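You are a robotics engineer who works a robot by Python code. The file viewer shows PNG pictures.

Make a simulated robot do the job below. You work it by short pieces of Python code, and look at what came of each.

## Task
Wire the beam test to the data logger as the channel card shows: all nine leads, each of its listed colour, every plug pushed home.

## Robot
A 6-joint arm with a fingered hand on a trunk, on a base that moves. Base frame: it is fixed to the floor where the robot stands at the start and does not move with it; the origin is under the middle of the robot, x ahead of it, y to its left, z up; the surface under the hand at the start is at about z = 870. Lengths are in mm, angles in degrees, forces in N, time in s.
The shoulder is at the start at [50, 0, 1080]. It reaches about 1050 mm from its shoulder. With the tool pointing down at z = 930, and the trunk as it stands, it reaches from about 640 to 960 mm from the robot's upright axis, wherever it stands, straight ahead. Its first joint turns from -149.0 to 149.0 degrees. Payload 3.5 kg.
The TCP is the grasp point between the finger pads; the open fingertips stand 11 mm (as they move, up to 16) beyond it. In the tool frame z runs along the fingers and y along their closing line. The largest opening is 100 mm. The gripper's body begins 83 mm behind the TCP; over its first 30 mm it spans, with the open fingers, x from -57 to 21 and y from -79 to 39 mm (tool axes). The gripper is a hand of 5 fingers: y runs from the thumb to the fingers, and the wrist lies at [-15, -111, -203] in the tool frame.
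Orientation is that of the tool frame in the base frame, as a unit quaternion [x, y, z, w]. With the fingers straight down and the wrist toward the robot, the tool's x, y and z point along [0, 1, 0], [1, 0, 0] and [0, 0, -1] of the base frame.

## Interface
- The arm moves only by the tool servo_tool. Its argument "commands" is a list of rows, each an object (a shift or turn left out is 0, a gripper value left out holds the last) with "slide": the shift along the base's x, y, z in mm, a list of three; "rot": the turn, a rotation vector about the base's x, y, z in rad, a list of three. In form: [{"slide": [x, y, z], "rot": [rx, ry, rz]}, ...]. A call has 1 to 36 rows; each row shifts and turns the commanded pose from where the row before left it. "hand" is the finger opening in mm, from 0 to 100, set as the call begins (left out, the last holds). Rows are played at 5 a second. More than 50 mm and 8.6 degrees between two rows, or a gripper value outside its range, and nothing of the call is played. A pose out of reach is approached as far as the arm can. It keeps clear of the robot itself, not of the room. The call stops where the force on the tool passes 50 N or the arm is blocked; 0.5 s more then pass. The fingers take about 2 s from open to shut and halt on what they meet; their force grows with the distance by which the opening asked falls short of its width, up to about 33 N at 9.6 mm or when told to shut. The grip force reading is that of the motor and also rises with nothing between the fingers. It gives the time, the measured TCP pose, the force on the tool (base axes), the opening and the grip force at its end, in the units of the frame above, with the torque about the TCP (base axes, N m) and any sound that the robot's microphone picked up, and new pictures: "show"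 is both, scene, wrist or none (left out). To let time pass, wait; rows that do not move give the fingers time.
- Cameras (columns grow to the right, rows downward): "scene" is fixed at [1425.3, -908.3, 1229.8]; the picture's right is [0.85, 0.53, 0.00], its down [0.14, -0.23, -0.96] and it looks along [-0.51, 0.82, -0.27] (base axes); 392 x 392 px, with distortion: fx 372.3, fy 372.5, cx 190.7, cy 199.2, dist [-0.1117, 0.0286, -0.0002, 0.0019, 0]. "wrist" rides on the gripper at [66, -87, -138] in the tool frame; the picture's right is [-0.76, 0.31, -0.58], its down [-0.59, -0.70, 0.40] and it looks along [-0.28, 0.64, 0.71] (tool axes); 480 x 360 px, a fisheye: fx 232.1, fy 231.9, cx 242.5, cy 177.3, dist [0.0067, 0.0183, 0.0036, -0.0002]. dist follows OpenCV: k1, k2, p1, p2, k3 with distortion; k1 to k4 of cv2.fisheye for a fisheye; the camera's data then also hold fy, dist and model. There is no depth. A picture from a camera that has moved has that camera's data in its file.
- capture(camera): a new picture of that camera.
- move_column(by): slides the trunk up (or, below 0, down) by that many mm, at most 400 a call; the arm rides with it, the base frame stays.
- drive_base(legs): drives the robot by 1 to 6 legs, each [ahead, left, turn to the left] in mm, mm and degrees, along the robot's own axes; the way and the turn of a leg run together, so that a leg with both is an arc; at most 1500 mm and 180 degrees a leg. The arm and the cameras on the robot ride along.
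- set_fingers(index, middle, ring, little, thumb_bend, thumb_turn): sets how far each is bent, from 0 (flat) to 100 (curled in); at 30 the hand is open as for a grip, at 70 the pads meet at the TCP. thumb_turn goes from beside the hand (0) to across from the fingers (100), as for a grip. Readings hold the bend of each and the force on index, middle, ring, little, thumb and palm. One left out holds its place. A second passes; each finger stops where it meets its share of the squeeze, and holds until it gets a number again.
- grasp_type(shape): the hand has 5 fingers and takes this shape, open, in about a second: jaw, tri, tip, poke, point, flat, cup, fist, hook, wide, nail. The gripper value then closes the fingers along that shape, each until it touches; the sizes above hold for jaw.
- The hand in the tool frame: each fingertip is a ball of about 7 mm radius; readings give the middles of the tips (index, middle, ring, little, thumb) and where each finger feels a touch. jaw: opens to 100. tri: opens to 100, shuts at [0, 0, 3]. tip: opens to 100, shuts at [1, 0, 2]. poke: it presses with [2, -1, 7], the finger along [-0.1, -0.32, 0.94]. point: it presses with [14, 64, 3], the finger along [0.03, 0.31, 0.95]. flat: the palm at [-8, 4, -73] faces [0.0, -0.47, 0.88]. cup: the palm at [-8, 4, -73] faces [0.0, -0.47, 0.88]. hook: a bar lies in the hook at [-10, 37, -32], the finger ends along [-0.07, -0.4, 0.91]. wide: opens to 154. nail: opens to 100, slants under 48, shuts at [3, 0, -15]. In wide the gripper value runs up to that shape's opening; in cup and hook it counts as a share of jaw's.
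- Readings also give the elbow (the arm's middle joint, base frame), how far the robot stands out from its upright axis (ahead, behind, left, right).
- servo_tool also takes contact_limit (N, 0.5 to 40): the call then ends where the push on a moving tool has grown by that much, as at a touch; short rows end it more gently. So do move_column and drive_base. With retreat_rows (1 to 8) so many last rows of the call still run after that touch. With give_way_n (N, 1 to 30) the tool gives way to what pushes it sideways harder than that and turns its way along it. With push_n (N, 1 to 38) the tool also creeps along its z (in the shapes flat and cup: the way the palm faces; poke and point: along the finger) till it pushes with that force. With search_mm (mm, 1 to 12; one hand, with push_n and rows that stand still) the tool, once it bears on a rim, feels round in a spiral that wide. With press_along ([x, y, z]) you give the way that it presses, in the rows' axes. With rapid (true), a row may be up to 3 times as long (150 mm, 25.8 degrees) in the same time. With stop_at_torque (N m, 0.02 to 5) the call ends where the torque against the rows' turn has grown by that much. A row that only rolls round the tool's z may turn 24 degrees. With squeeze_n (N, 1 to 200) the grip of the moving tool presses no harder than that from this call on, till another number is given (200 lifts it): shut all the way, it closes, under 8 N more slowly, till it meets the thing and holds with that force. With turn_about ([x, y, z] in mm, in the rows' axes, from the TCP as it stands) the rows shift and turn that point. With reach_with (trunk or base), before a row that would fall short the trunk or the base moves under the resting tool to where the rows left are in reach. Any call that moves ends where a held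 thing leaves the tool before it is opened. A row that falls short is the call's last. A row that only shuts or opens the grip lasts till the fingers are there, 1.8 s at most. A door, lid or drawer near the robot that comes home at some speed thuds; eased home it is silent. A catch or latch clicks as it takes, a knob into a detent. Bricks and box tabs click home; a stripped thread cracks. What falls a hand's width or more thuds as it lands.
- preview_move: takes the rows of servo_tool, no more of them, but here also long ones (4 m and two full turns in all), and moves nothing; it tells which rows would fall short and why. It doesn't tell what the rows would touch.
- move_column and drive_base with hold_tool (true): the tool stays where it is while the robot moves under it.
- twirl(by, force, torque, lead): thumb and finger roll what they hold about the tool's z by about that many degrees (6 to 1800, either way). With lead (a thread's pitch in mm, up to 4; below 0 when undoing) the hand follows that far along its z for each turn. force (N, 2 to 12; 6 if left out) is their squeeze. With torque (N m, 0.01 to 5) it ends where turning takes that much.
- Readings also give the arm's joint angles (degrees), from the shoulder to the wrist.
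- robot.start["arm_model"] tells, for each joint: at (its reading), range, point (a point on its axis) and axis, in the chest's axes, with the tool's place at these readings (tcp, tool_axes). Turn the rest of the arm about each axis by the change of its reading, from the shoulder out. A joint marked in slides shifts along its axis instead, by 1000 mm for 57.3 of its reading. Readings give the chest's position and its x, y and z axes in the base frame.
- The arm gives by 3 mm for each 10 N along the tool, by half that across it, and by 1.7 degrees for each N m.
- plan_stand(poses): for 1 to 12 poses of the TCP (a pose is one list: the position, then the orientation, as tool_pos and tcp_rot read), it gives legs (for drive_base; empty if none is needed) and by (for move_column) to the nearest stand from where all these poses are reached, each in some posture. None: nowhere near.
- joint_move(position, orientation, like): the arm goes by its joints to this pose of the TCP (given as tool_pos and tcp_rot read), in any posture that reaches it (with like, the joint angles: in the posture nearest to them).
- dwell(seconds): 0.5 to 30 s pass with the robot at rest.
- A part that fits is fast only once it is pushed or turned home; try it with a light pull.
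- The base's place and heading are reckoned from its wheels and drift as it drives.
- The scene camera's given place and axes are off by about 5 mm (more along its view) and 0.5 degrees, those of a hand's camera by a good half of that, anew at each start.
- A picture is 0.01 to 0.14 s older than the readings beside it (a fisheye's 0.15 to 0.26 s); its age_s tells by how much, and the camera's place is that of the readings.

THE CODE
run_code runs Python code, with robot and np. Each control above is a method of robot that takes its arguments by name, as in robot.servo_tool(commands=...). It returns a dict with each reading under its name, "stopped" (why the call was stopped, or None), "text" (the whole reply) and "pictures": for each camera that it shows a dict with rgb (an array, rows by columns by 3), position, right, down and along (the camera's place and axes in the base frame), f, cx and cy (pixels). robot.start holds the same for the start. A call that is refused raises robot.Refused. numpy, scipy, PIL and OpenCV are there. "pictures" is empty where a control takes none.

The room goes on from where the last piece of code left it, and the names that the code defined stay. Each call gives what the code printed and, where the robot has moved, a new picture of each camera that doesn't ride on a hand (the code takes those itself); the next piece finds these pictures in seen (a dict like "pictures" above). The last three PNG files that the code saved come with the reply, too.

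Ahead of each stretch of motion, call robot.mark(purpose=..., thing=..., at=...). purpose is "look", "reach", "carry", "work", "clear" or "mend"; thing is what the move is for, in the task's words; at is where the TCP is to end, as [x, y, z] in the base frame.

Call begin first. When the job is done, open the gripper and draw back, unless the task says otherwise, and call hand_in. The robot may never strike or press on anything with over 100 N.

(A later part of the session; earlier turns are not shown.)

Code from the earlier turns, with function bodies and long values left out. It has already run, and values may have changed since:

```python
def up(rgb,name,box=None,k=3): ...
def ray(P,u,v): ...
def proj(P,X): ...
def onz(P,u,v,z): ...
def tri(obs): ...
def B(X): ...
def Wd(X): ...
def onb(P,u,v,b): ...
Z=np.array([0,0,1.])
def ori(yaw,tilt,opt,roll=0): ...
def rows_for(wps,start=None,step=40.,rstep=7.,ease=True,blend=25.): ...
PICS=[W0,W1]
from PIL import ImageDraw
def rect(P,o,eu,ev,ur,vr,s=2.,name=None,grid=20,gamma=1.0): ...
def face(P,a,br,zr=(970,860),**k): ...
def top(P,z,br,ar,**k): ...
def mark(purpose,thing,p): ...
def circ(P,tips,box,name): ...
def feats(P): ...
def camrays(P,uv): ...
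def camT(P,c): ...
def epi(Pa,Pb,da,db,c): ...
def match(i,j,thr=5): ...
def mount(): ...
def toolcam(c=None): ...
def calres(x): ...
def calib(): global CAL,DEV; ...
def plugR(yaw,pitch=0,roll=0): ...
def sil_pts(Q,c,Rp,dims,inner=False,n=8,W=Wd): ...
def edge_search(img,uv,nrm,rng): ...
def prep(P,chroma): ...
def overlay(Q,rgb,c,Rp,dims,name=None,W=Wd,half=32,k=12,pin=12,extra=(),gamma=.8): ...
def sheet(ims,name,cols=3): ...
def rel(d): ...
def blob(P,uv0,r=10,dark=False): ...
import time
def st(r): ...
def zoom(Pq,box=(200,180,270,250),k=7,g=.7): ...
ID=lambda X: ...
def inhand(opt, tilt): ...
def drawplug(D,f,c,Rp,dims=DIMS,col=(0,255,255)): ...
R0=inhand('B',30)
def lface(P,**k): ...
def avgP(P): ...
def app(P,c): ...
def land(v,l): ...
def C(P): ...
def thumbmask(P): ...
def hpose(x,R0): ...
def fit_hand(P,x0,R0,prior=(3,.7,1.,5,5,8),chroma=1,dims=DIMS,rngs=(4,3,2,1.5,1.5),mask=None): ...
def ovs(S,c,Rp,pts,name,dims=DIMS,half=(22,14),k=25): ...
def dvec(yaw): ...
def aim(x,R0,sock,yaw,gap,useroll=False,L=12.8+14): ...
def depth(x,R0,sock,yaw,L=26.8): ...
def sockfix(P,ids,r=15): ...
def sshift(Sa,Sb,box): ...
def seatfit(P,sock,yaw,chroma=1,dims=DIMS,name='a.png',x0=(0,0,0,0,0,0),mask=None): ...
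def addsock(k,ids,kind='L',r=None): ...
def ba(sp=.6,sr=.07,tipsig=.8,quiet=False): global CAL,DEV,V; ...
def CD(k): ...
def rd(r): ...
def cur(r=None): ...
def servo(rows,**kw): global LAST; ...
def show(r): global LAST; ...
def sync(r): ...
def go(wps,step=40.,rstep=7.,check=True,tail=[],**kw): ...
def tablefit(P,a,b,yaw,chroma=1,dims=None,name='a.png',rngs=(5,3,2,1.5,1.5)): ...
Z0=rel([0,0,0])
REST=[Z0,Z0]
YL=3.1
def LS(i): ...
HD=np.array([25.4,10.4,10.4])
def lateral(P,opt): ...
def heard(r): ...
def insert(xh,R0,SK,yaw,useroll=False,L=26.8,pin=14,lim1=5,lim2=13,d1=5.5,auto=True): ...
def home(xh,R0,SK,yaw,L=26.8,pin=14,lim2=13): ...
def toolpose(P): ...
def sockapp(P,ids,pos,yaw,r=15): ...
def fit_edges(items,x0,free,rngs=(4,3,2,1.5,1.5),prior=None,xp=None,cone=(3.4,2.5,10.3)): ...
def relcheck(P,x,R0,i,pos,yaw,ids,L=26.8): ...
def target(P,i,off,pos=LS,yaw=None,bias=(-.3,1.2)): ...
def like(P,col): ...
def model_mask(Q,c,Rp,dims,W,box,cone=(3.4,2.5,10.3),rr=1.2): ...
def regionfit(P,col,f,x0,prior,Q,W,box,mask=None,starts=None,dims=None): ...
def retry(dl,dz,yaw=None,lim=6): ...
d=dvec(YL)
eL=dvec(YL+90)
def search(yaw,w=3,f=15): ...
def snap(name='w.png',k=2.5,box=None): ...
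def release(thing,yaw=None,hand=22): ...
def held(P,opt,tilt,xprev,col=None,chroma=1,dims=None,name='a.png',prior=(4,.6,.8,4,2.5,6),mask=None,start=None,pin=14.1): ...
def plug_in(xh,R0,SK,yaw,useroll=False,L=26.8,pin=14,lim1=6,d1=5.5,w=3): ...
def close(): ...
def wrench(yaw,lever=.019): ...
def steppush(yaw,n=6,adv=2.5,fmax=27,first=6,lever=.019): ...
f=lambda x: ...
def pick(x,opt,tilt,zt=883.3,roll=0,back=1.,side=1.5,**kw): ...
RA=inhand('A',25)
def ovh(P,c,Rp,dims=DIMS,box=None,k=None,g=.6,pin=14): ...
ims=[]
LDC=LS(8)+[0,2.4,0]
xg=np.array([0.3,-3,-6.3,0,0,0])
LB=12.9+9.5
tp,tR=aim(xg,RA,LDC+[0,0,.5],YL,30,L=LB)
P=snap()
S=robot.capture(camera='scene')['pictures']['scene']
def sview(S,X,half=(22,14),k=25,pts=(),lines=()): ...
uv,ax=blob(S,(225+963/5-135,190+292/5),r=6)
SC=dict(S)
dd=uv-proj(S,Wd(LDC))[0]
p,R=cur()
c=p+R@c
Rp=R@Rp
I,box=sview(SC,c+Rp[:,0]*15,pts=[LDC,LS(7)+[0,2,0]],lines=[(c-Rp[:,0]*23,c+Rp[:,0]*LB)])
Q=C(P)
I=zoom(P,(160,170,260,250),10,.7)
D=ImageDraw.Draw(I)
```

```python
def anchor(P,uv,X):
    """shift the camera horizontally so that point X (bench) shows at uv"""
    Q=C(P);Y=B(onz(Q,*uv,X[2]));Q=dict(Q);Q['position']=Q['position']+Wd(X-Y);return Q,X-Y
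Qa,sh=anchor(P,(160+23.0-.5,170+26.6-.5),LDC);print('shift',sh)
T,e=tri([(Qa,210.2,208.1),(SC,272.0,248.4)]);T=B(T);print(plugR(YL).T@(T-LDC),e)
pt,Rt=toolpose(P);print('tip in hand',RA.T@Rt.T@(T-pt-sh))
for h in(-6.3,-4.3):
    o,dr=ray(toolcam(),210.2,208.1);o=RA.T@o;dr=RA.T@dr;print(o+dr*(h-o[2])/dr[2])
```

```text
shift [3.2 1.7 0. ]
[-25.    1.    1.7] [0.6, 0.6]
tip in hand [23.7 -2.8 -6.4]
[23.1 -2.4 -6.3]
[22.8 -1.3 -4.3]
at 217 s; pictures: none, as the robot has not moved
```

```python
def plug_rel(tipoff,yaw,opt,pin=14,dyaw=0,dpitch=0,droll=0,L=26.,lim1=6,w=3,lead=7,lim2=14,fs=10):
    """tipoff: tip minus socket mouth in socket axes (depth,left,up)"""
    Rs=plugR(yaw);d=Rs[:,0];e=Rs[:,1];p0,R0_=cur();sg=1 if opt=='B' else -1
    dR=Rs@plugR(dyaw,dpitch,droll)@Rs.T;arm=d*L-Z*6.3
    p1=p0+Rs@(np.array([-3,0,0])-tipoff)+(arm-dR@arm);d1=min(5.5,pin*.42)
    dep=lambda:(cur()[0]-p1)@d-3
    rows=rows_for([(p1,dR@R0_)],step=5,rstep=2,ease=False)+[rel(d*1.4)]*int(round((3+d1)/1.4))
    r=servo(rows,contact_limit=lim1);show(r);print('depth %.1f'%dep(),'side',(Rs.T@(cur()[0]-p1))[1:])
    base=0.
    if r['stopped'] and dep()<min(3,d1-1.8):
        if dep()<-5: print('EARLY CONTACT');return False
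        base=dep();r=search(yaw,w,fs);print('after search %.1f'%dep(),'side',(Rs.T@(cur()[0]-p1))[1:])
        if dep()-base<2.5: print('NOT FOUND');return False
        if heard(r): return finish(yaw)
    F=Rs.T@B(LAST['force']);lat=np.clip(np.array([0,F[1],F[2]])*.28,-1.5,1.5)*(np.hypot(F[1],F[2])>1.5)
    n=int(np.ceil((pin+5-(dep()-base)-max(0,-F[0]-3)*.3)/1.5));m=min(n,6)
    rows=[dict(slide=list(map(float,Wd(d*1.5+(Rs@lat if k==0 else 0)+(-sg*e*.7/m if k<m else 0)))),rot=[0,0,float(np.radians(sg*lead/m)) if k<m else 0.]) for k in range(n)]
    r=servo(rows,contact_limit=lim2);show(r);print('depth %.1f'%(dep()-base),[np.round(v,2).tolist() for v in wrench(yaw)])
    if heard(r): return finish(yaw)
    print('NO SNAP');return False
def finish(yaw):
    F=-B(LAST['force'])@dvec(yaw);print('snap; pressing',round(F,1));return True
mark('work','black plug into logger DC',cur()[0]+dvec(YL)*34)
ok=plug_rel(np.array([-25,.9,1.5]),YL,'A',pin=9.5,L=23)
P=snap(None);zoom(P,(180,170,280,250),10,.7).save('a.png')
```

```text
t 219.2 tcp [ 737.7 -956.6  920.3] F [-3.4  0.2  0.6] open 5.7 ff [17.7, 0.0, 0.1, 0.0, 18.4, 0.1] [] 
depth 3.4 side [-1.   0.3]
t 221.6 tcp [ 743.4 -956.5  921.2] F [-5.7  0.9  0.9] open 5.7 ff [17.9, 0.1, 0.1, 0.0, 19.7, 0.0] [] STOP: stopped in row 8: the force on the tool changed by as much as was asked; the commanded pos
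depth 8.4 [[-5.63, 1.24, 0.9], [0.01, 0.01, -0.04], [0.0, 0.0, -0.06]]
NO SNAP
pic 53
at 222 s; pictures: scene, a.png
```

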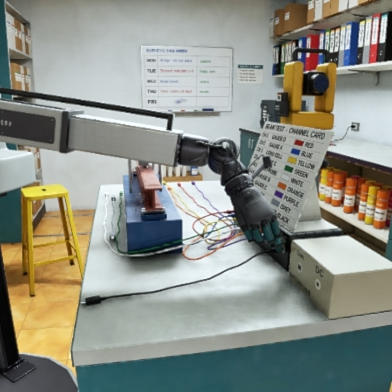

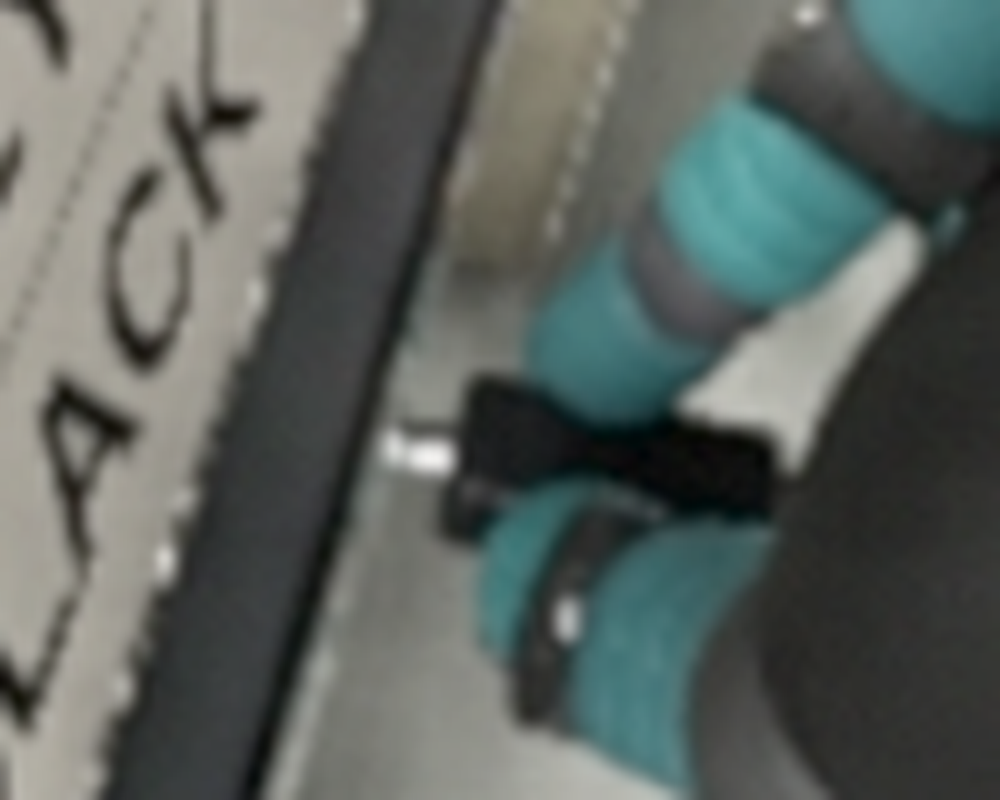

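```python
def steppush(yaw,opt,n=6,adv=2.5,fmax=24,first=4,lever=.019):
    d=dvec(yaw);e=dvec(yaw+90);tot=0;sg=1 if opt=='B' else -1
    for k in range(n):
        F,M,Mp=wrench(yaw,lever)
        dy=float(np.clip(Mp[2]*30,-3,3))+(sg*1. if k==0 else 0);dl=float(np.clip(-Mp[2]*7+F[1]*.08,-1,1));dz=float(np.clip(Mp[1]*7+F[2]*.08,-1,1))
        a=first if k==0 else (adv if -F[0]<fmax-4 else 0);m=2 if a<4 else 3
        r=servo([dict(slide=list(map(float,Wd((d*a+e*dl+Z*dz)/m))),rot=[0,0,float(np.radians(dy/m))])]*m);tot+=a
        F,M,Mp=wrench(yaw,lever);print(k,'adv',tot,'dyaw %.1f dl %.1f dz %.1f'%(dy,dl,dz),'F',F,'Mpin',np.round(Mp,2).tolist(),heard(r),r['touch'][0],r['touch'][4])
        if heard(r) or r['stopped']: break
    return r
r=steppush(YL,'A',n=4)
P=snap(None);zoom(P,(180,170,280,250),10,.7).save('a.png')
```

```text
0 adv 4 dyaw -2.9 dl 0.5 dz 0.1 F [-10.    0.4   2.4] Mpin [0.01, 0.05, -0.1] [] [0.3, 11.0, 3.2] [-3.4, -1.8, 2.0]
1 adv 6.5 dyaw -2.9 dl 0.7 dz 0.5 F [-11.6  -0.2   2.3] Mpin [0.0, 0.05, -0.07] [] [-0.7, 11.4, 3.4] [-3.7, -0.2, 1.8]
2 adv 9.0 dyaw -2.0 dl 0.4 dz 0.6 F [-14.7  -0.3   1.9] Mpin [0.01, 0.04, -0.03] [] [-1.7, 11.6, 3.4] [-5.0, 0.4, 0.6]
3 adv 11.5 dyaw -1.0 dl 0.2 dz 0.4 F [-14.9   0.2   3.9] Mpin [-0.03, 0.09, -0.14] [] [-0.8, 10.7, 2.9] [-5.6, 0.5, 0.6]
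pic 54
at 225 s; pictures: scene, a.png
```

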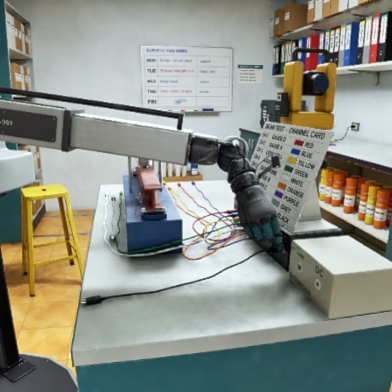

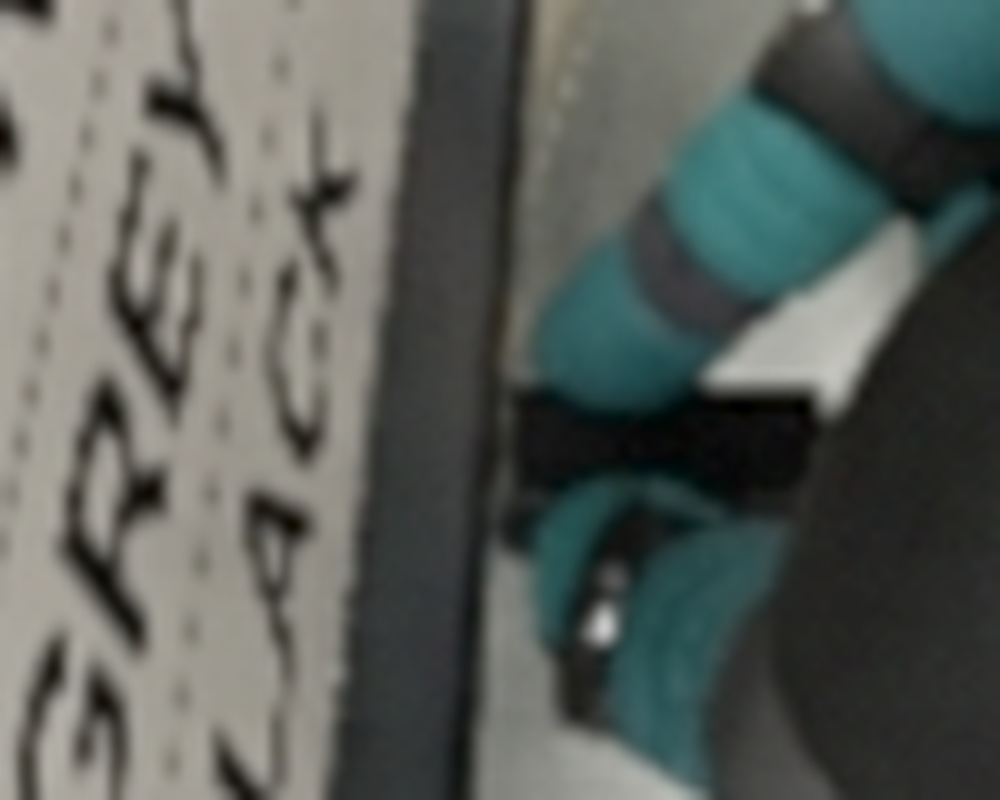

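```python
print(cur()[0],rd(LAST)[0])
for k,fr,edge in[(53,(470,440),[(480,40),(300,560)]),(54,(512,440),[(520,40),(470,760)])]:
    Q=C(PICS[k]);F_=B(onz(Q,180+fr[0]/10-.5,170+fr[1]/10-.5,920.5))
    E=[B(onz(Q,180+u/10-.5,170+v/10-.5,953)) for u,v in edge]
    print(k,'front',F_,'edge',E,'gap',[(e_-F_)@dvec(YL) for e_ in E])
S=robot.capture(camera='scene')['pictures']['scene'];zoom(S,(255,228,300,265),22,.7).save('s.png')
```

```text
[ 750.7 -952.8  923.2] [ 750.  -952.8  922.9]
53 front [ 752.4 -956.7  920.5] edge [array([ 760.3, -968.8,  953. ]), array([ 759.5, -927. ,  953. ])] gap [np.float64(7.233625493533257), np.float64(8.62042831940331)]
54 front [ 755.  -957.   920.5] edge [array([ 761.5, -970.5,  953. ]), array([ 758.4, -916.8,  953. ])] gap [np.float64(5.7173498097915685), np.float64(5.504544713076879)]
at 225 s; pictures: s.png
```

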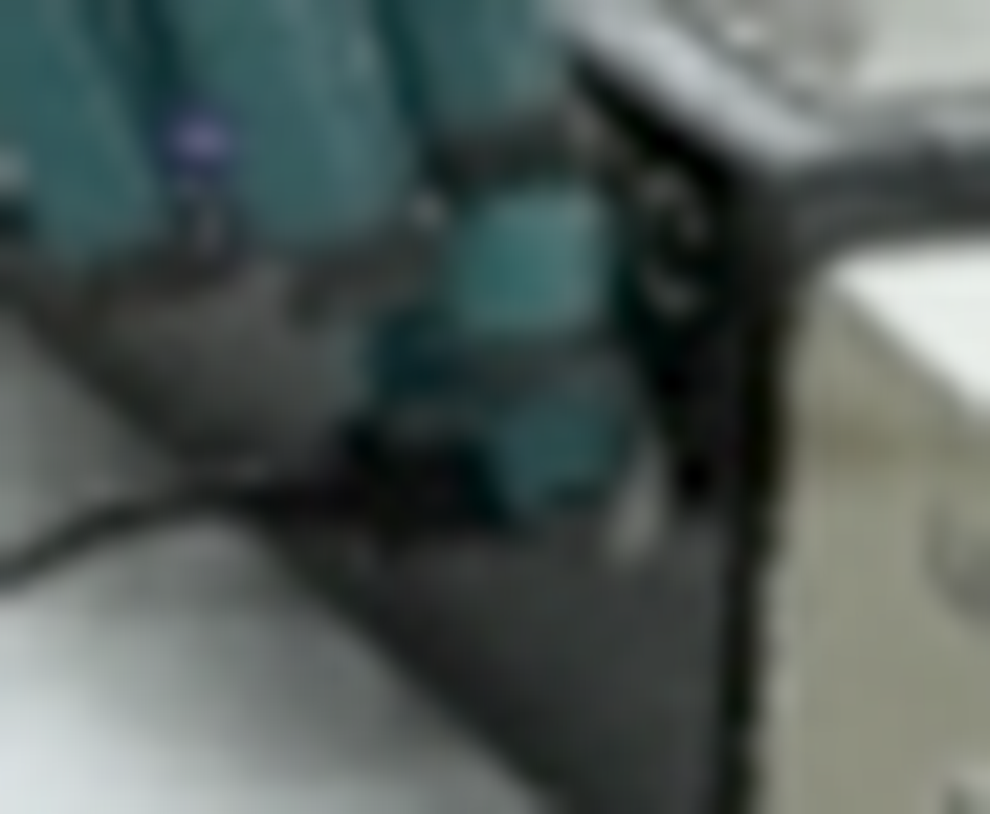

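```python
p,R=cur();mark('mend','black plug in logger DC',p-d*16)
r=servo([rel(-d*3),rel(-d*3),Z0,Z0,Z0],hand=24);show(r)
p,R=cur();r=go([(p-d*12-Z*2.5-eL*1.5,ori(YL-7,25,'A'))],step=6,rstep=4,tail=REST)
P=snap();zoom(P,(180,170,280,250),10,.7).save('a.png')
S=robot.capture(camera='scene')['pictures']['scene'];zoom(S,(255,228,300,265),22,.7).save('s.png')
```

```text
t 226.3 tcp [ 749.5 -952.1  919.7] F [-3.9 -0.8  0.9] open 23.1 ff [0.0, 0.1, 0.0, 0.0, 3.4, 0.1] [] 
t 227.8 tcp [ 738.7 -954.4  918.9] F [-0.3 -0.6  0.6] open 24.1 ff [0.0, 0.0, 0.1, 0.0, 0.0, 0.0] [] 
pic 55
at 228 s; pictures: scene, w.png, a.png, s.png
```

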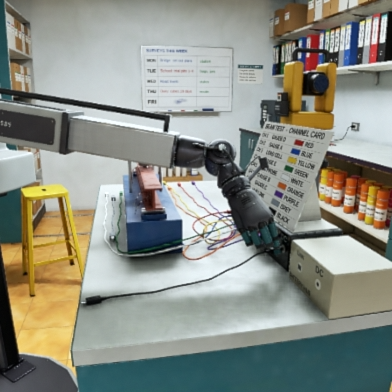

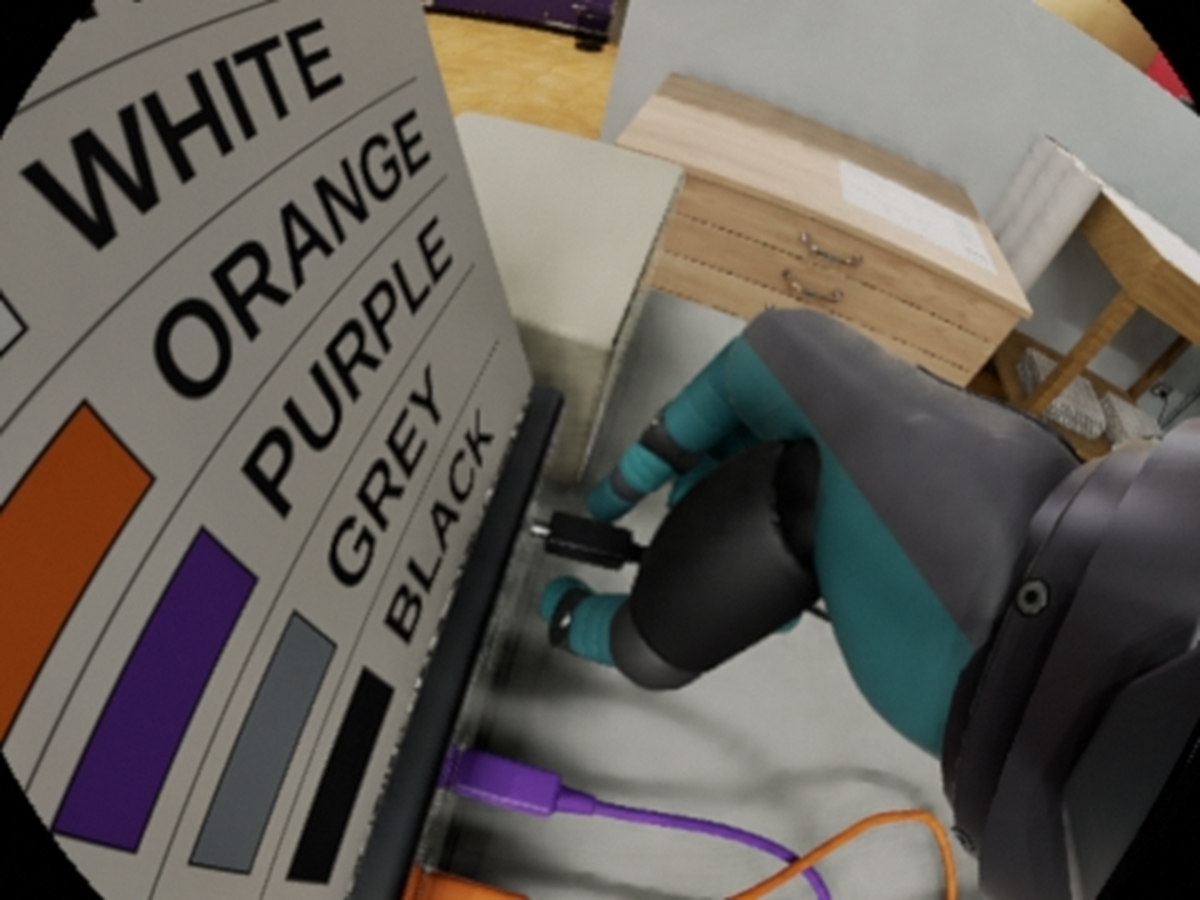

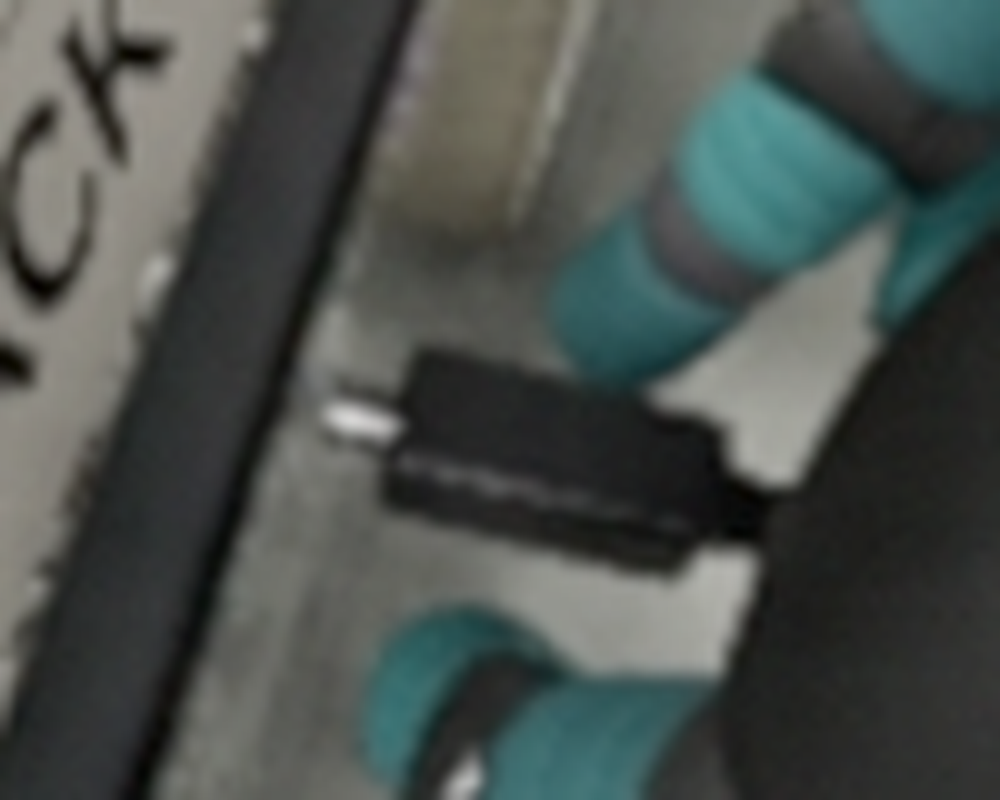

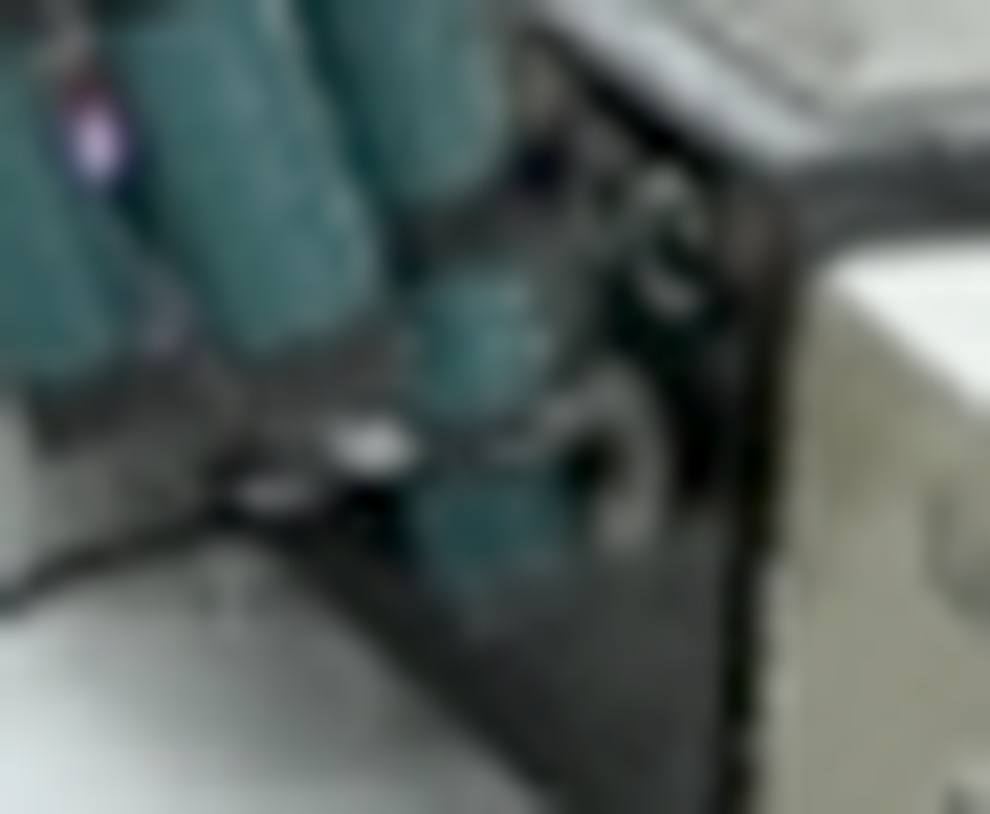

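```python
Q=toolcam();p,R=cur()
def toolpt(u,v,h):
    o,dr=ray(toolcam(),u,v);p,R=cur();o=R@o;dr=R@dr;return o+dr*(h-o[2])/dr[2]
cen=plugR(YL).T@toolpt(180+55.6-.5,170+46.2-.5,-5.6);print(cen)
r=servo([rel(plugR(YL)@(cen-np.array([4.5,-1.8,-3.3])))]);show(r)
r=servo([Z0],hand=0,squeeze_n=30);show(r);print(r['touch'],[np.round(v,2).tolist() for v in wrench(YL)])
mark('work','black plug into logger DC',cur()[0]+d*6)
r=steppush(YL,'A',n=5,first=5,adv=2.2)
P=snap(None);zoom(P,(180,170,280,250),10,.7).save('a.png')
```

```text
[ 1.8 -4.3 -5.6]
t 228.5 tcp [ 736.5 -958.4  915.9] F [ 0.9 -0.3  0.5] open 24.0 ff [0.0, 0.1, 0.0, 0.0, 0.0, 0.1] [] 
t 230.4 tcp [ 735.9 -956.2  916.5] F [0.4 3.2 0.4] open 17.7 ff [22.9, 0.0, 0.0, 0.1, 25.4, 0.1] [] 
[[2.1, 9.8, 2.5], None, None, None, [1.3, -3.2, 1.4]] [[0.56, 3.17, 0.4], [-0.03, 0.0, -0.02], [-0.04, 0.01, -0.08]]
0 adv 5 dyaw -3.4 dl 0.8 dz 0.1 F [-5.9  3.6  0.6] Mpin [0.01, 0.01, -0.07] [] [0.2, 10.1, 2.4] [-1.3, -1.5, 1.1]
1 adv 7.2 dyaw -2.0 dl 0.8 dz 0.1 F [-11.    1.3  -1.2] Mpin [-0.02, -0.04, -0.07] [] [0.0, 11.2, 1.6] [-0.6, -0.8, 0.9]
2 adv 9.4 dyaw -2.0 dl 0.6 dz -0.4 F [-13.    2.4   0.3] Mpin [-0.04, -0.02, -0.07] [] [0.2, 11.2, 2.1] [-1.3, -1.1, 0.2]
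3 adv 11.600000000000001 dyaw -2.0 dl 0.7 dz -0.1 F [-17.5   2.2   0.1] Mpin [-0.0, -0.08, -0.13] [] [0.1, 10.9, 2.3] [-2.1, -1.1, 1.0]
4 adv 13.8 dyaw -3.0 dl 1.0 dz -0.5 F [-10.3  -0.9   0.3] Mpin [-0.02, 0.0, -0.06] ['heard: snap'] [-1.3, 12.1, 1.8] [-2.9, -0.4, 0.2]
pic 56
at 234 s; pictures: scene, a.png
```

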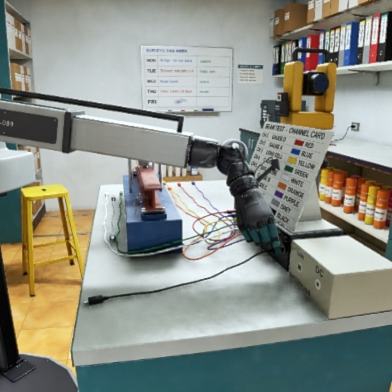

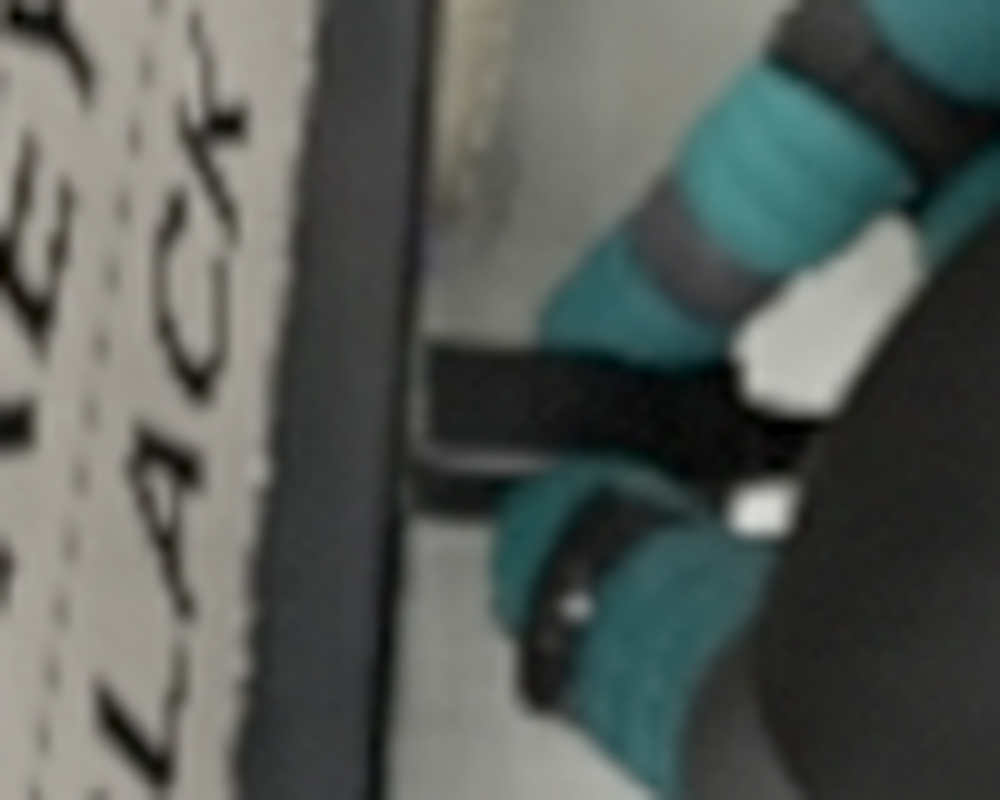

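```python
def release(thing,yaw=None,hand=24,extra=0):
    yaw=YL if yaw is None else yaw;F=-B(LAST['force'])@dvec(yaw)
    p,R=cur();mark('clear',thing,p+[0,0,40]);r=servo([rel(-dvec(yaw)*(min(max(F-3,0)*.35,5.)+extra)/2)]*2+[Z0,Z0],hand=hand);show(r);return cur()
p,R=release('black plug in logger DC',extra=2)
r=go([(p+[-14,0,50],ori(-8,25,'A'))],step=25,tail=REST)
P=snap(None);zoom(P,(150,170,270,300),8,.7).save('a.png')
S=robot.capture(camera='scene')['pictures']['scene']
top(S,875.5,(-1000,-1170),(480,320),s=5,name='b.png',grid=10);
```

```text
t 235.5 tcp [ 745.7 -952.6  915.3] F [-0.3 -0.9  0.2] open 24.7 ff [0.0, 0.1, 0.1, 0.1, 0.0, 0.1] [] 
t 236.9 tcp [ 731.8 -953.1  964.3] F [-0.3  0.3  0.7] open 23.5 ff [0.1, 0.1, 0.1, 0.1, 0.0, 0.0] [] 
pic 57
at 237 s; pictures: scene, a.png, b.png
```

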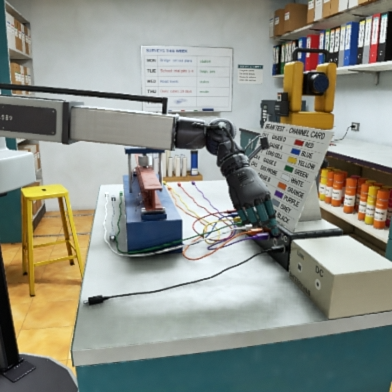

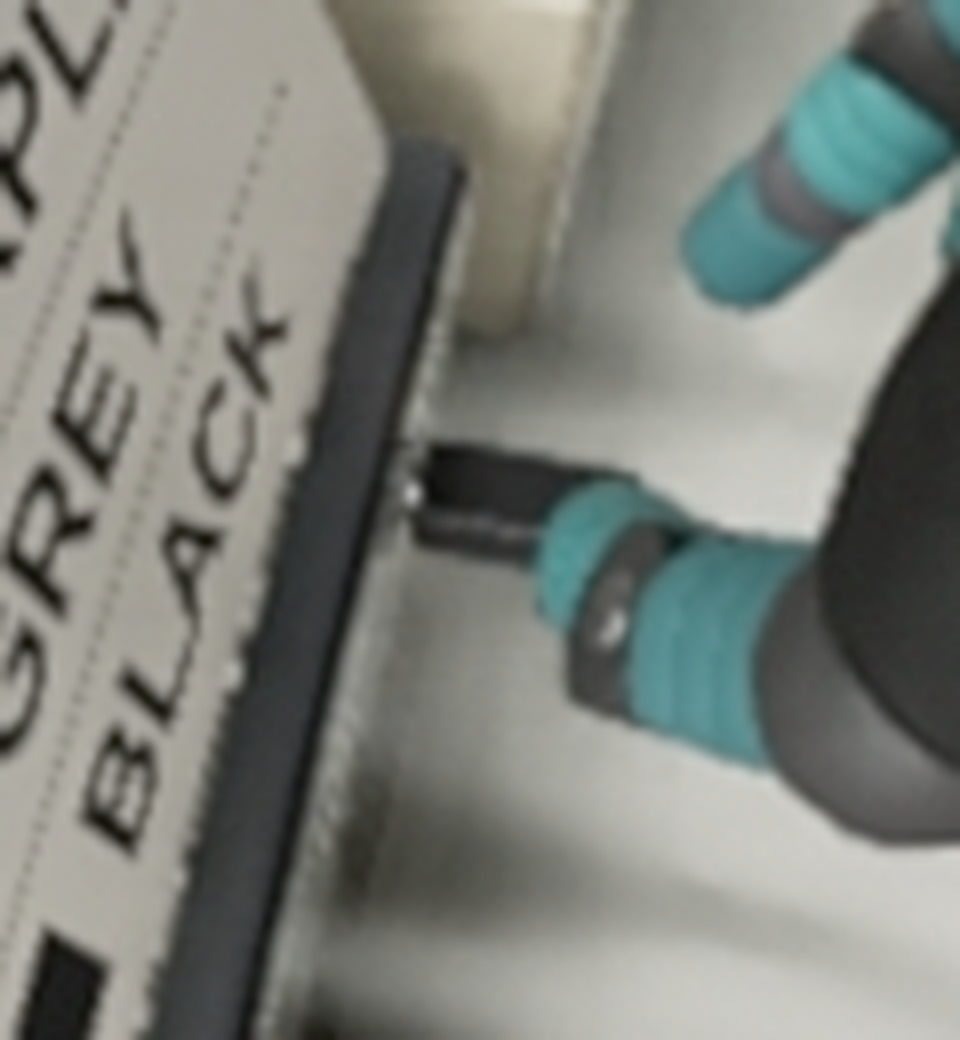

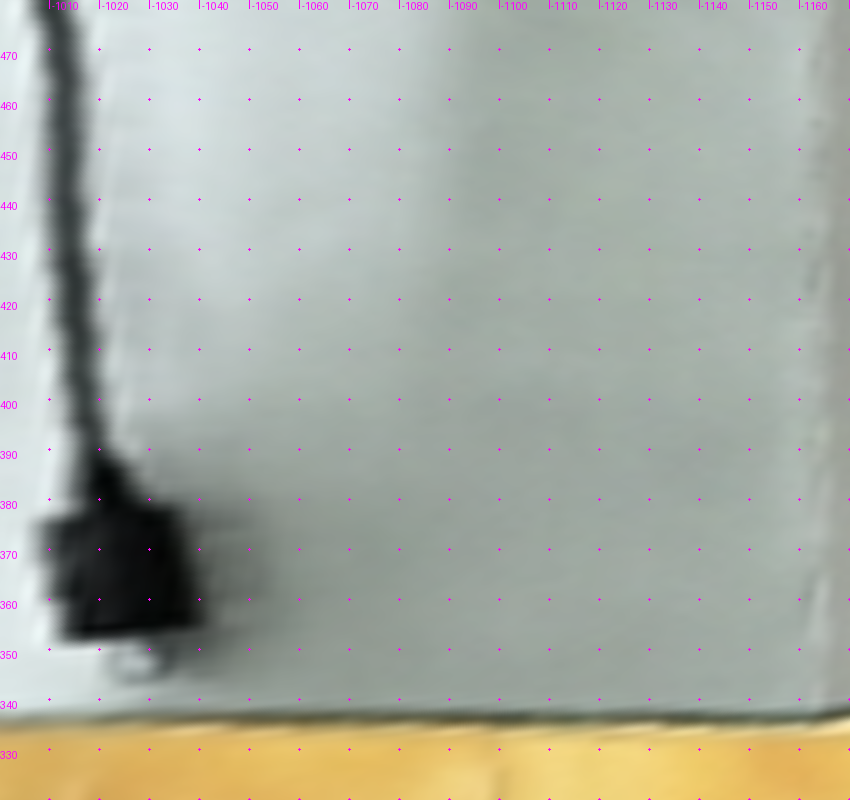

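```python
mark('reach','black lead, second plug',[366,-1032,883])
r=go([([690,-965,1010],ori(-3,15,'A')),([450,-1020,985],ori(-172,22,'B')),([368,-1031,920],ori(-172,30,'B'))],step=45)
dv=Wd([-18,-336,0]);r=robot.drive_base(legs=[[float(dv[0]),float(dv[1]),0]],hold_tool=True);sync(r);print(r['robot x, y, heading'],r['joint angles'],r['trunk travel left (down, up)'])
P=snap();xb=tablefit(P,366,-1032,-172,chroma=0,dims=HD+[.3,.3,.3],rngs=(8,5,3,2,1.5,1.5))
```

```text
t 239.6 tcp [  367.7 -1031.2   919. ] F [-1.1  0.   0.1] open 23.5 ff [0.1, 0.0, 0.0, 0.0, 0.1, 0.0] [] 
t 246.9 tcp [  369.2 -1028.8   919.8] F [-0.3 -0.9 -0.5] open 23.5 ff [0.0, 0.1, 0.1, 0.0, 0.0, 0.1] [] 
[593.3, -742.9, -0.2] [-51.7, 77.4, 0.0, 0.8, -37.9, -103.7, 80.0] [-707.0, 3.0]
pic 58
plug on bench [  363.4 -1029.7  -168.1] 0.12
at 247 s; pictures: scene, w.png, a.png
```

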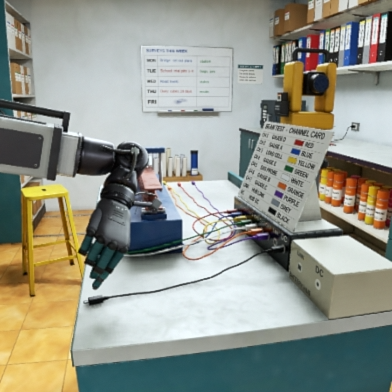

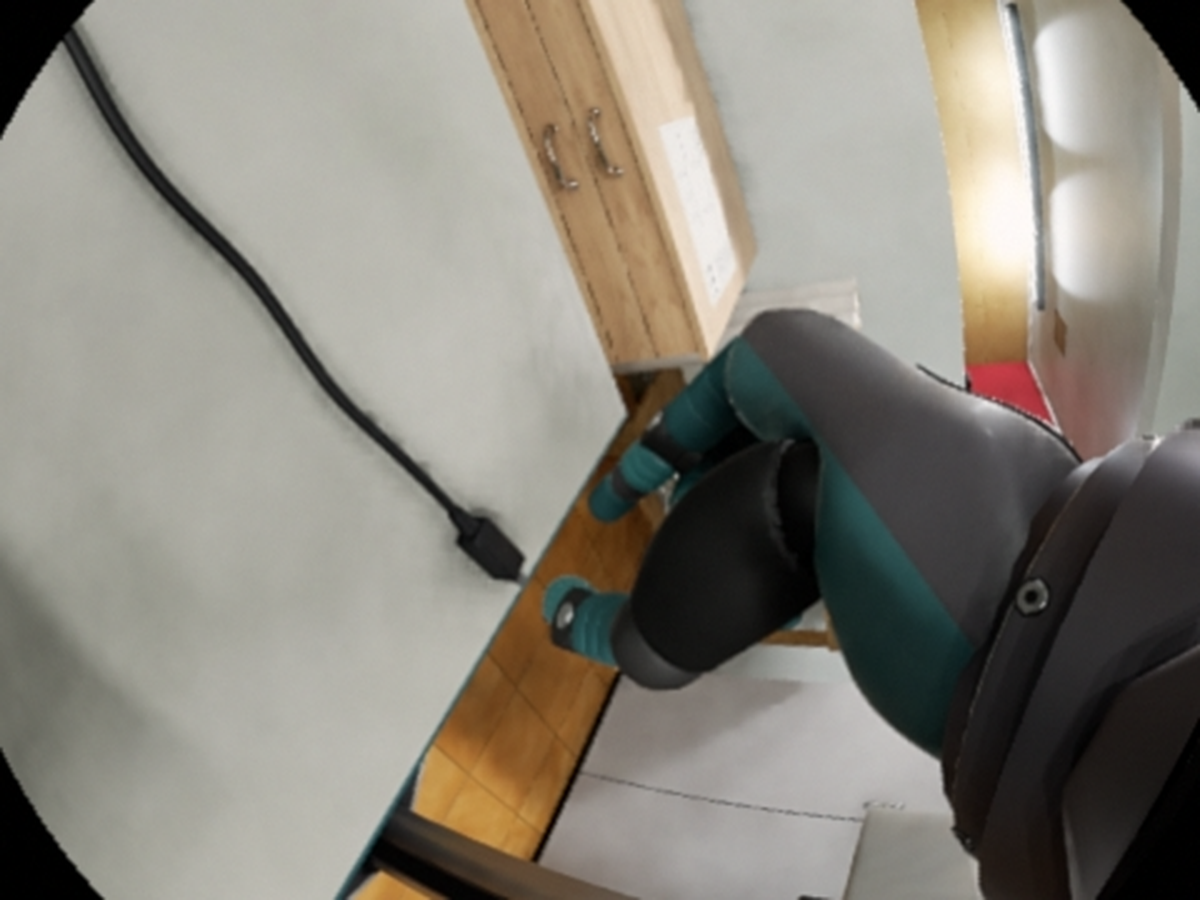

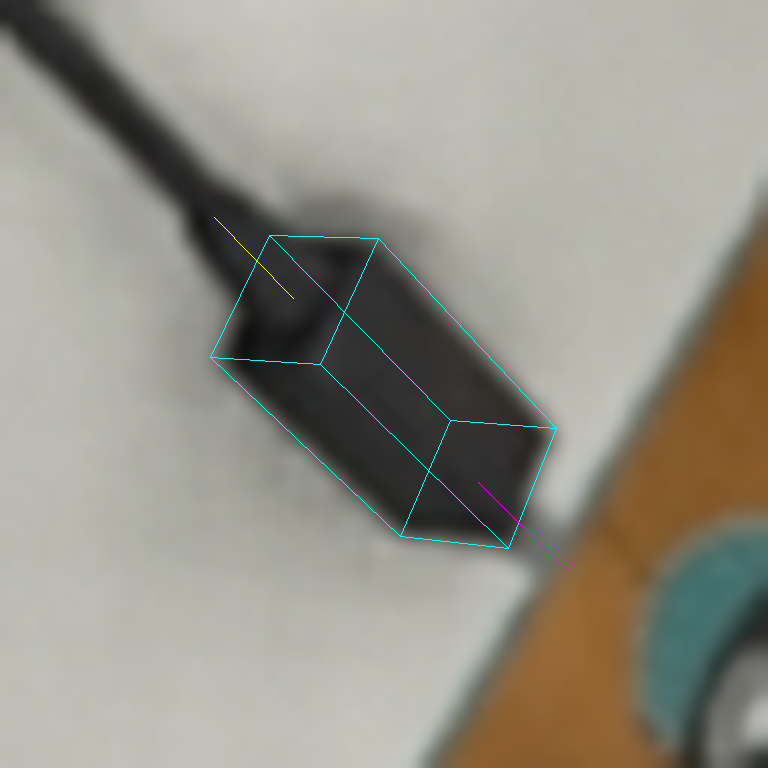

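```python
r=pick(xb,'B',30,back=2.5)
YH=-.6;HDC=np.array([755.,-1122,914.2]);HLK=np.array([755.7,-1051,914.2])
xg=np.array([1.5,2,-6.3,0,0,0]);tp,tR=aim(xg,R0,HDC,YH,14,L=LB)
mark('carry','black lead to hub DC',tp)
r=go([([372,-1036,920],ori(-163,30,'B')),([440,-1085,950],ori(-120,30,'B')),([560,-1125,965],ori(-65,30,'B')),([670,-1128,968],ori(-15,30,'B')),(tp+[0,0,42],tR)],tail=REST)
P=snap();xh=held(P,'B',30,xg,chroma=0,pin=9.6);print(P['tips'][0],P['tips'][4],P['touch'])
face(C(P),755.5,(-930,-1170),s=5,name='b.png',gamma=.7,grid=10);
```

```text
t 248.2 tcp [  364.1 -1027.    882.5] F [-0.8  1.   0.2] open 23.5 ff [0.0, 0.0, 0.0, 0.0, 0.0, 0.0] [] 
t 250.9 tcp [  363.8 -1026.7   882. ] F [1.  0.6 2.9] open 9.1 ff [18.9, 0.0, 0.0, 0.0, 19.5, 0.0] [] 
[1.5, 14.0, 2.9] [-0.3, -5.5, 2.1] [[1.3, 10.0, 2.6], None, None, None, [-0.8, -2.2, 2.4]]
Traceback (most recent call last):
  File "code90", line 6, in <module>
    r=go([([372,-1036,920],ori(-163,30,'B')),([440,-1085,950],ori(-120,30,'B')),([560,-1125,965],ori(-65,30,'B')),([670,-1128,968],ori(-15,30,'B')),(tp+[0,0,42],tR)],tail=REST)
  File "code34", line 24, in go
    if not p['text'].startswith('every row is in reach'): raise RuntimeError(p['text'])
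                                                          ^^^^^^^^^^^^^^^^^^^^^^^^^^^^^
RuntimeError: would fall short: row 2, 3, 4, 5, 6, 7, 8, 10, 12, 14, 16 (row 2: joint 3 at its end (1 is at the shoulder); short by 8.0 mm and 2.0 degrees; another posture of the arm reaches the last pose; with reach_with the robot looks for a place from which the rows are in reach)
fingertips at the last pose, as now bent (base frame): [[1283.0, -322.0, 959.0], [1291.0, -351.0, 1001.0], [1301.0, -352.0, 1021.0], [1301.0, -347.0, 1032.0], [1297.0, -336.0, 961.0]]
at 251 s; pictures: scene
```

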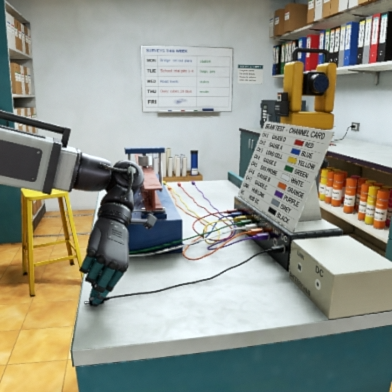

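```python
r=go([([390,-1030,915],ori(-167,30,'B')),([475,-1075,945],ori(-142,30,'B')),([588,-1122,965],ori(-88,30,'B')),([668,-1132,968],ori(-30,30,'B')),(tp+[0,0,42],tR)],tail=REST)
P=snap();xh=held(P,'B',30,xg,chroma=0,pin=9.6);print(P['tips'][0],P['tips'][4],P['touch'])
face(C(P),755.5,(-930,-1170),s=5,name='b.png',gamma=.7,grid=10);
```

```text
t 257.0 tcp [  718.4 -1124.7   962.4] F [0.3 0.3 0.1] open 6.2 ff [18.3, 0.0, 0.0, 0.0, 18.5, 0.1] [] 
pic 59
held [ 0.2  4.3 -7.1  2.9  1.3  0.1  0.1] tip [22.5  5.5 -6.6] 0.29
[1.5, 14.0, 2.9] [0.0, -6.0, 2.9] [[-0.3, 10.5, 3.1], None, None, None, [0.0, -2.0, 2.7]]
at 257 s; pictures: scene, w.png, a.png, b.png
```

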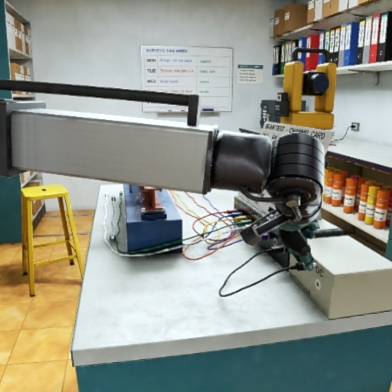

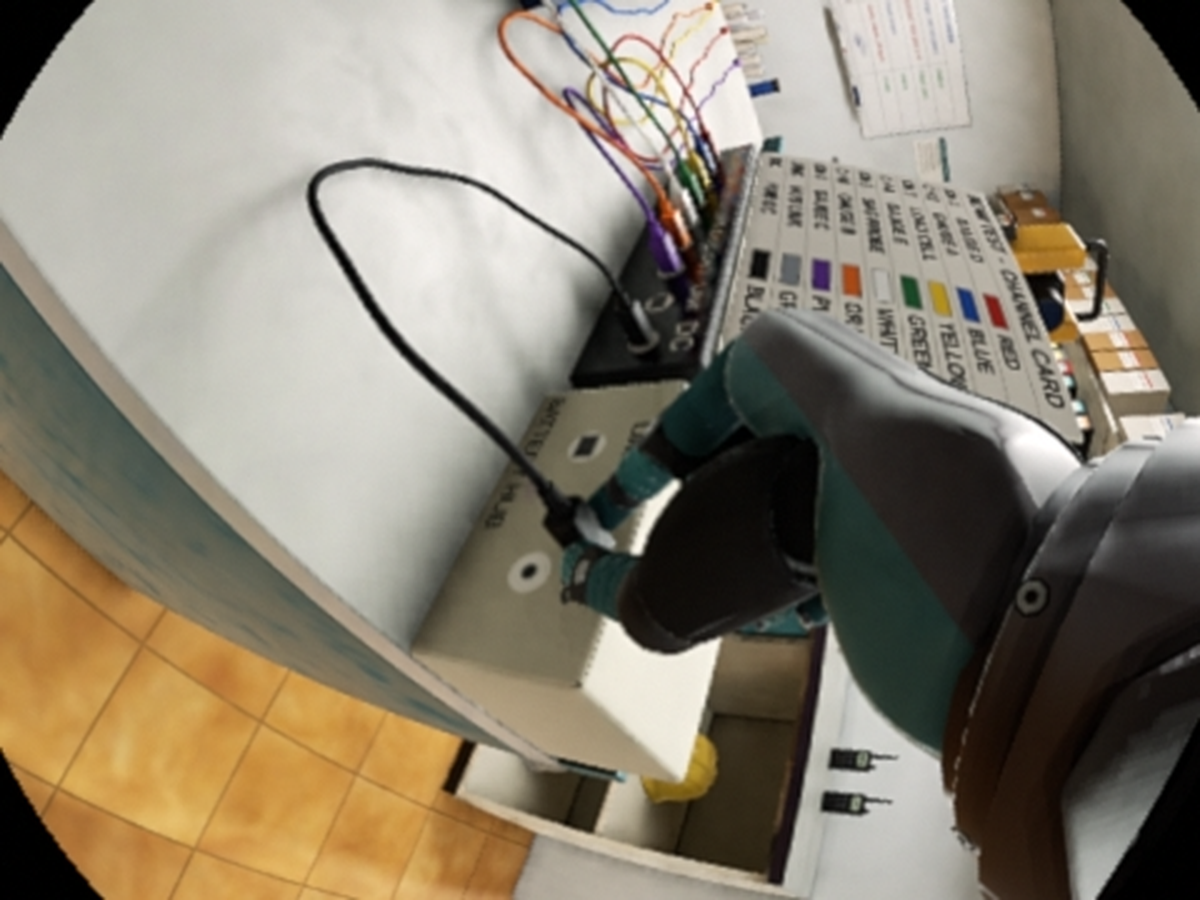

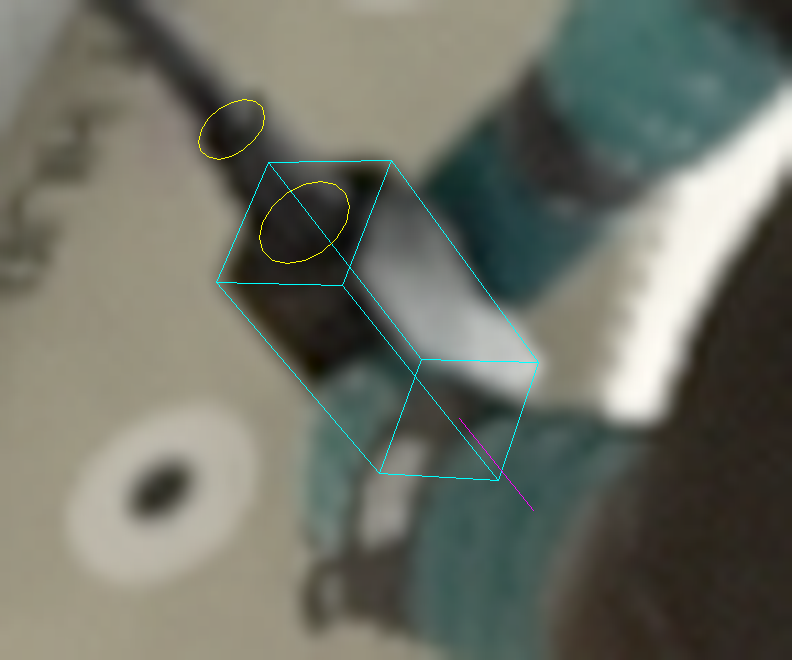

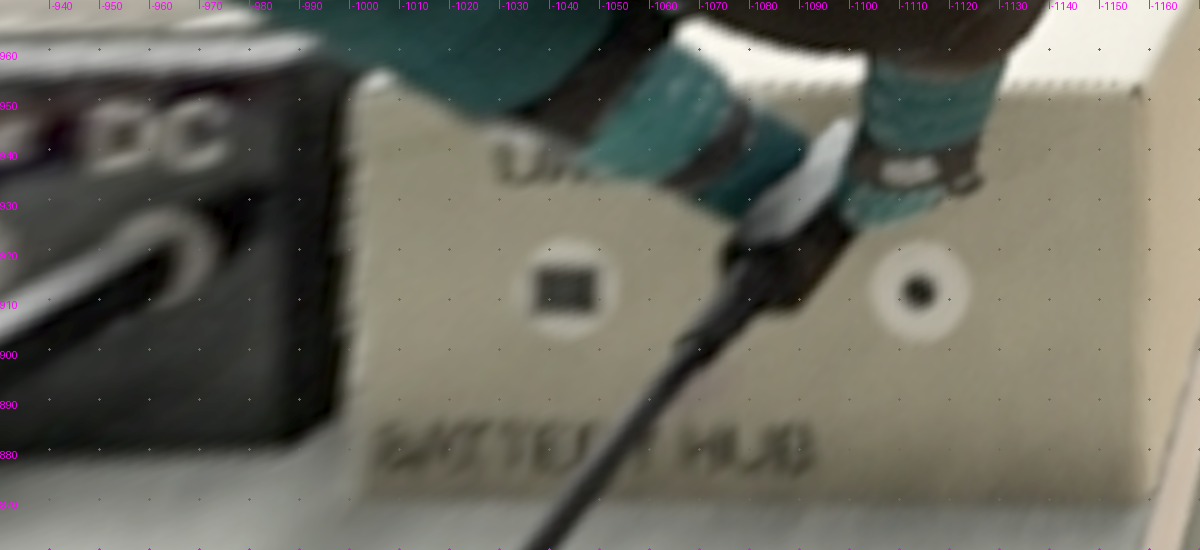

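```python
import inspect
up(P['rgb'],'w.png',None,2.5)
print(cur(),xh,HD,LB)
print(LAST['text'])
```

```text
(array([  717.7, -1124.1,   962.5]), array([[-0.9,  0. ,  0.5],
       [ 0. ,  1. , -0. ],
       [-0.5,  0. , -0.9]])) [ 0.2  4.3 -7.1  2.9  1.3  0.1] [25.4 10.4 10.4] 22.4
time_s: 257.0
tool_pos: [1292.5, -332.6, 962.4]
tcp_rot: [-0.35, 0.9, 0.095, 0.242]
force: [0.0, 0.4, 0.1]
mean force: [-0.08, -0.14, 0.35]
moment: [0.0, -0.02, 0.01]
opening: 6.2
gripper_force: 19.9
shape: tip
bend: [64.0, 100.0, 100.0, 100.0, 70.0, 100.0]
finger forces: [18.3, 0.0, 0.0, 0.0, 18.5, 0.1]
fingertips: [[1.5, 14.0, 2.9], [-7.6, -15.1, -48.2], [-23.0, -18.9, -54.0], [-32.6, -16.7, -63.1], [0.0, -6.0, 2.9]]
touch: [[-0.3, 10.5, 3.1], -, -, -, [0.0, -2.0, 2.7]]
joint angles: [-22.1, 84.7, 0.0, 13.5, 46.5, -76.9, -128.7]
elbow: [1206.7, -514.2, 1151.7]
joints allow a turn about the tool's z of: [90.0, -60.0]
trunk travel left (down, up): [-707.0, 3.0]
robot x, y, heading: [593.2, -742.9, -0.2]
stands out: [758.0, 347.0, 442.0, 315.0]
chest position: [589.2, -741.1, 1210.8]
chest axes: [[1.0, -0.0029, 0.0005], [0.0029, 1.0, -0.0013], [-0.0005, 0.0013, 1.0]]
at 257 s; pictures: w.png
```

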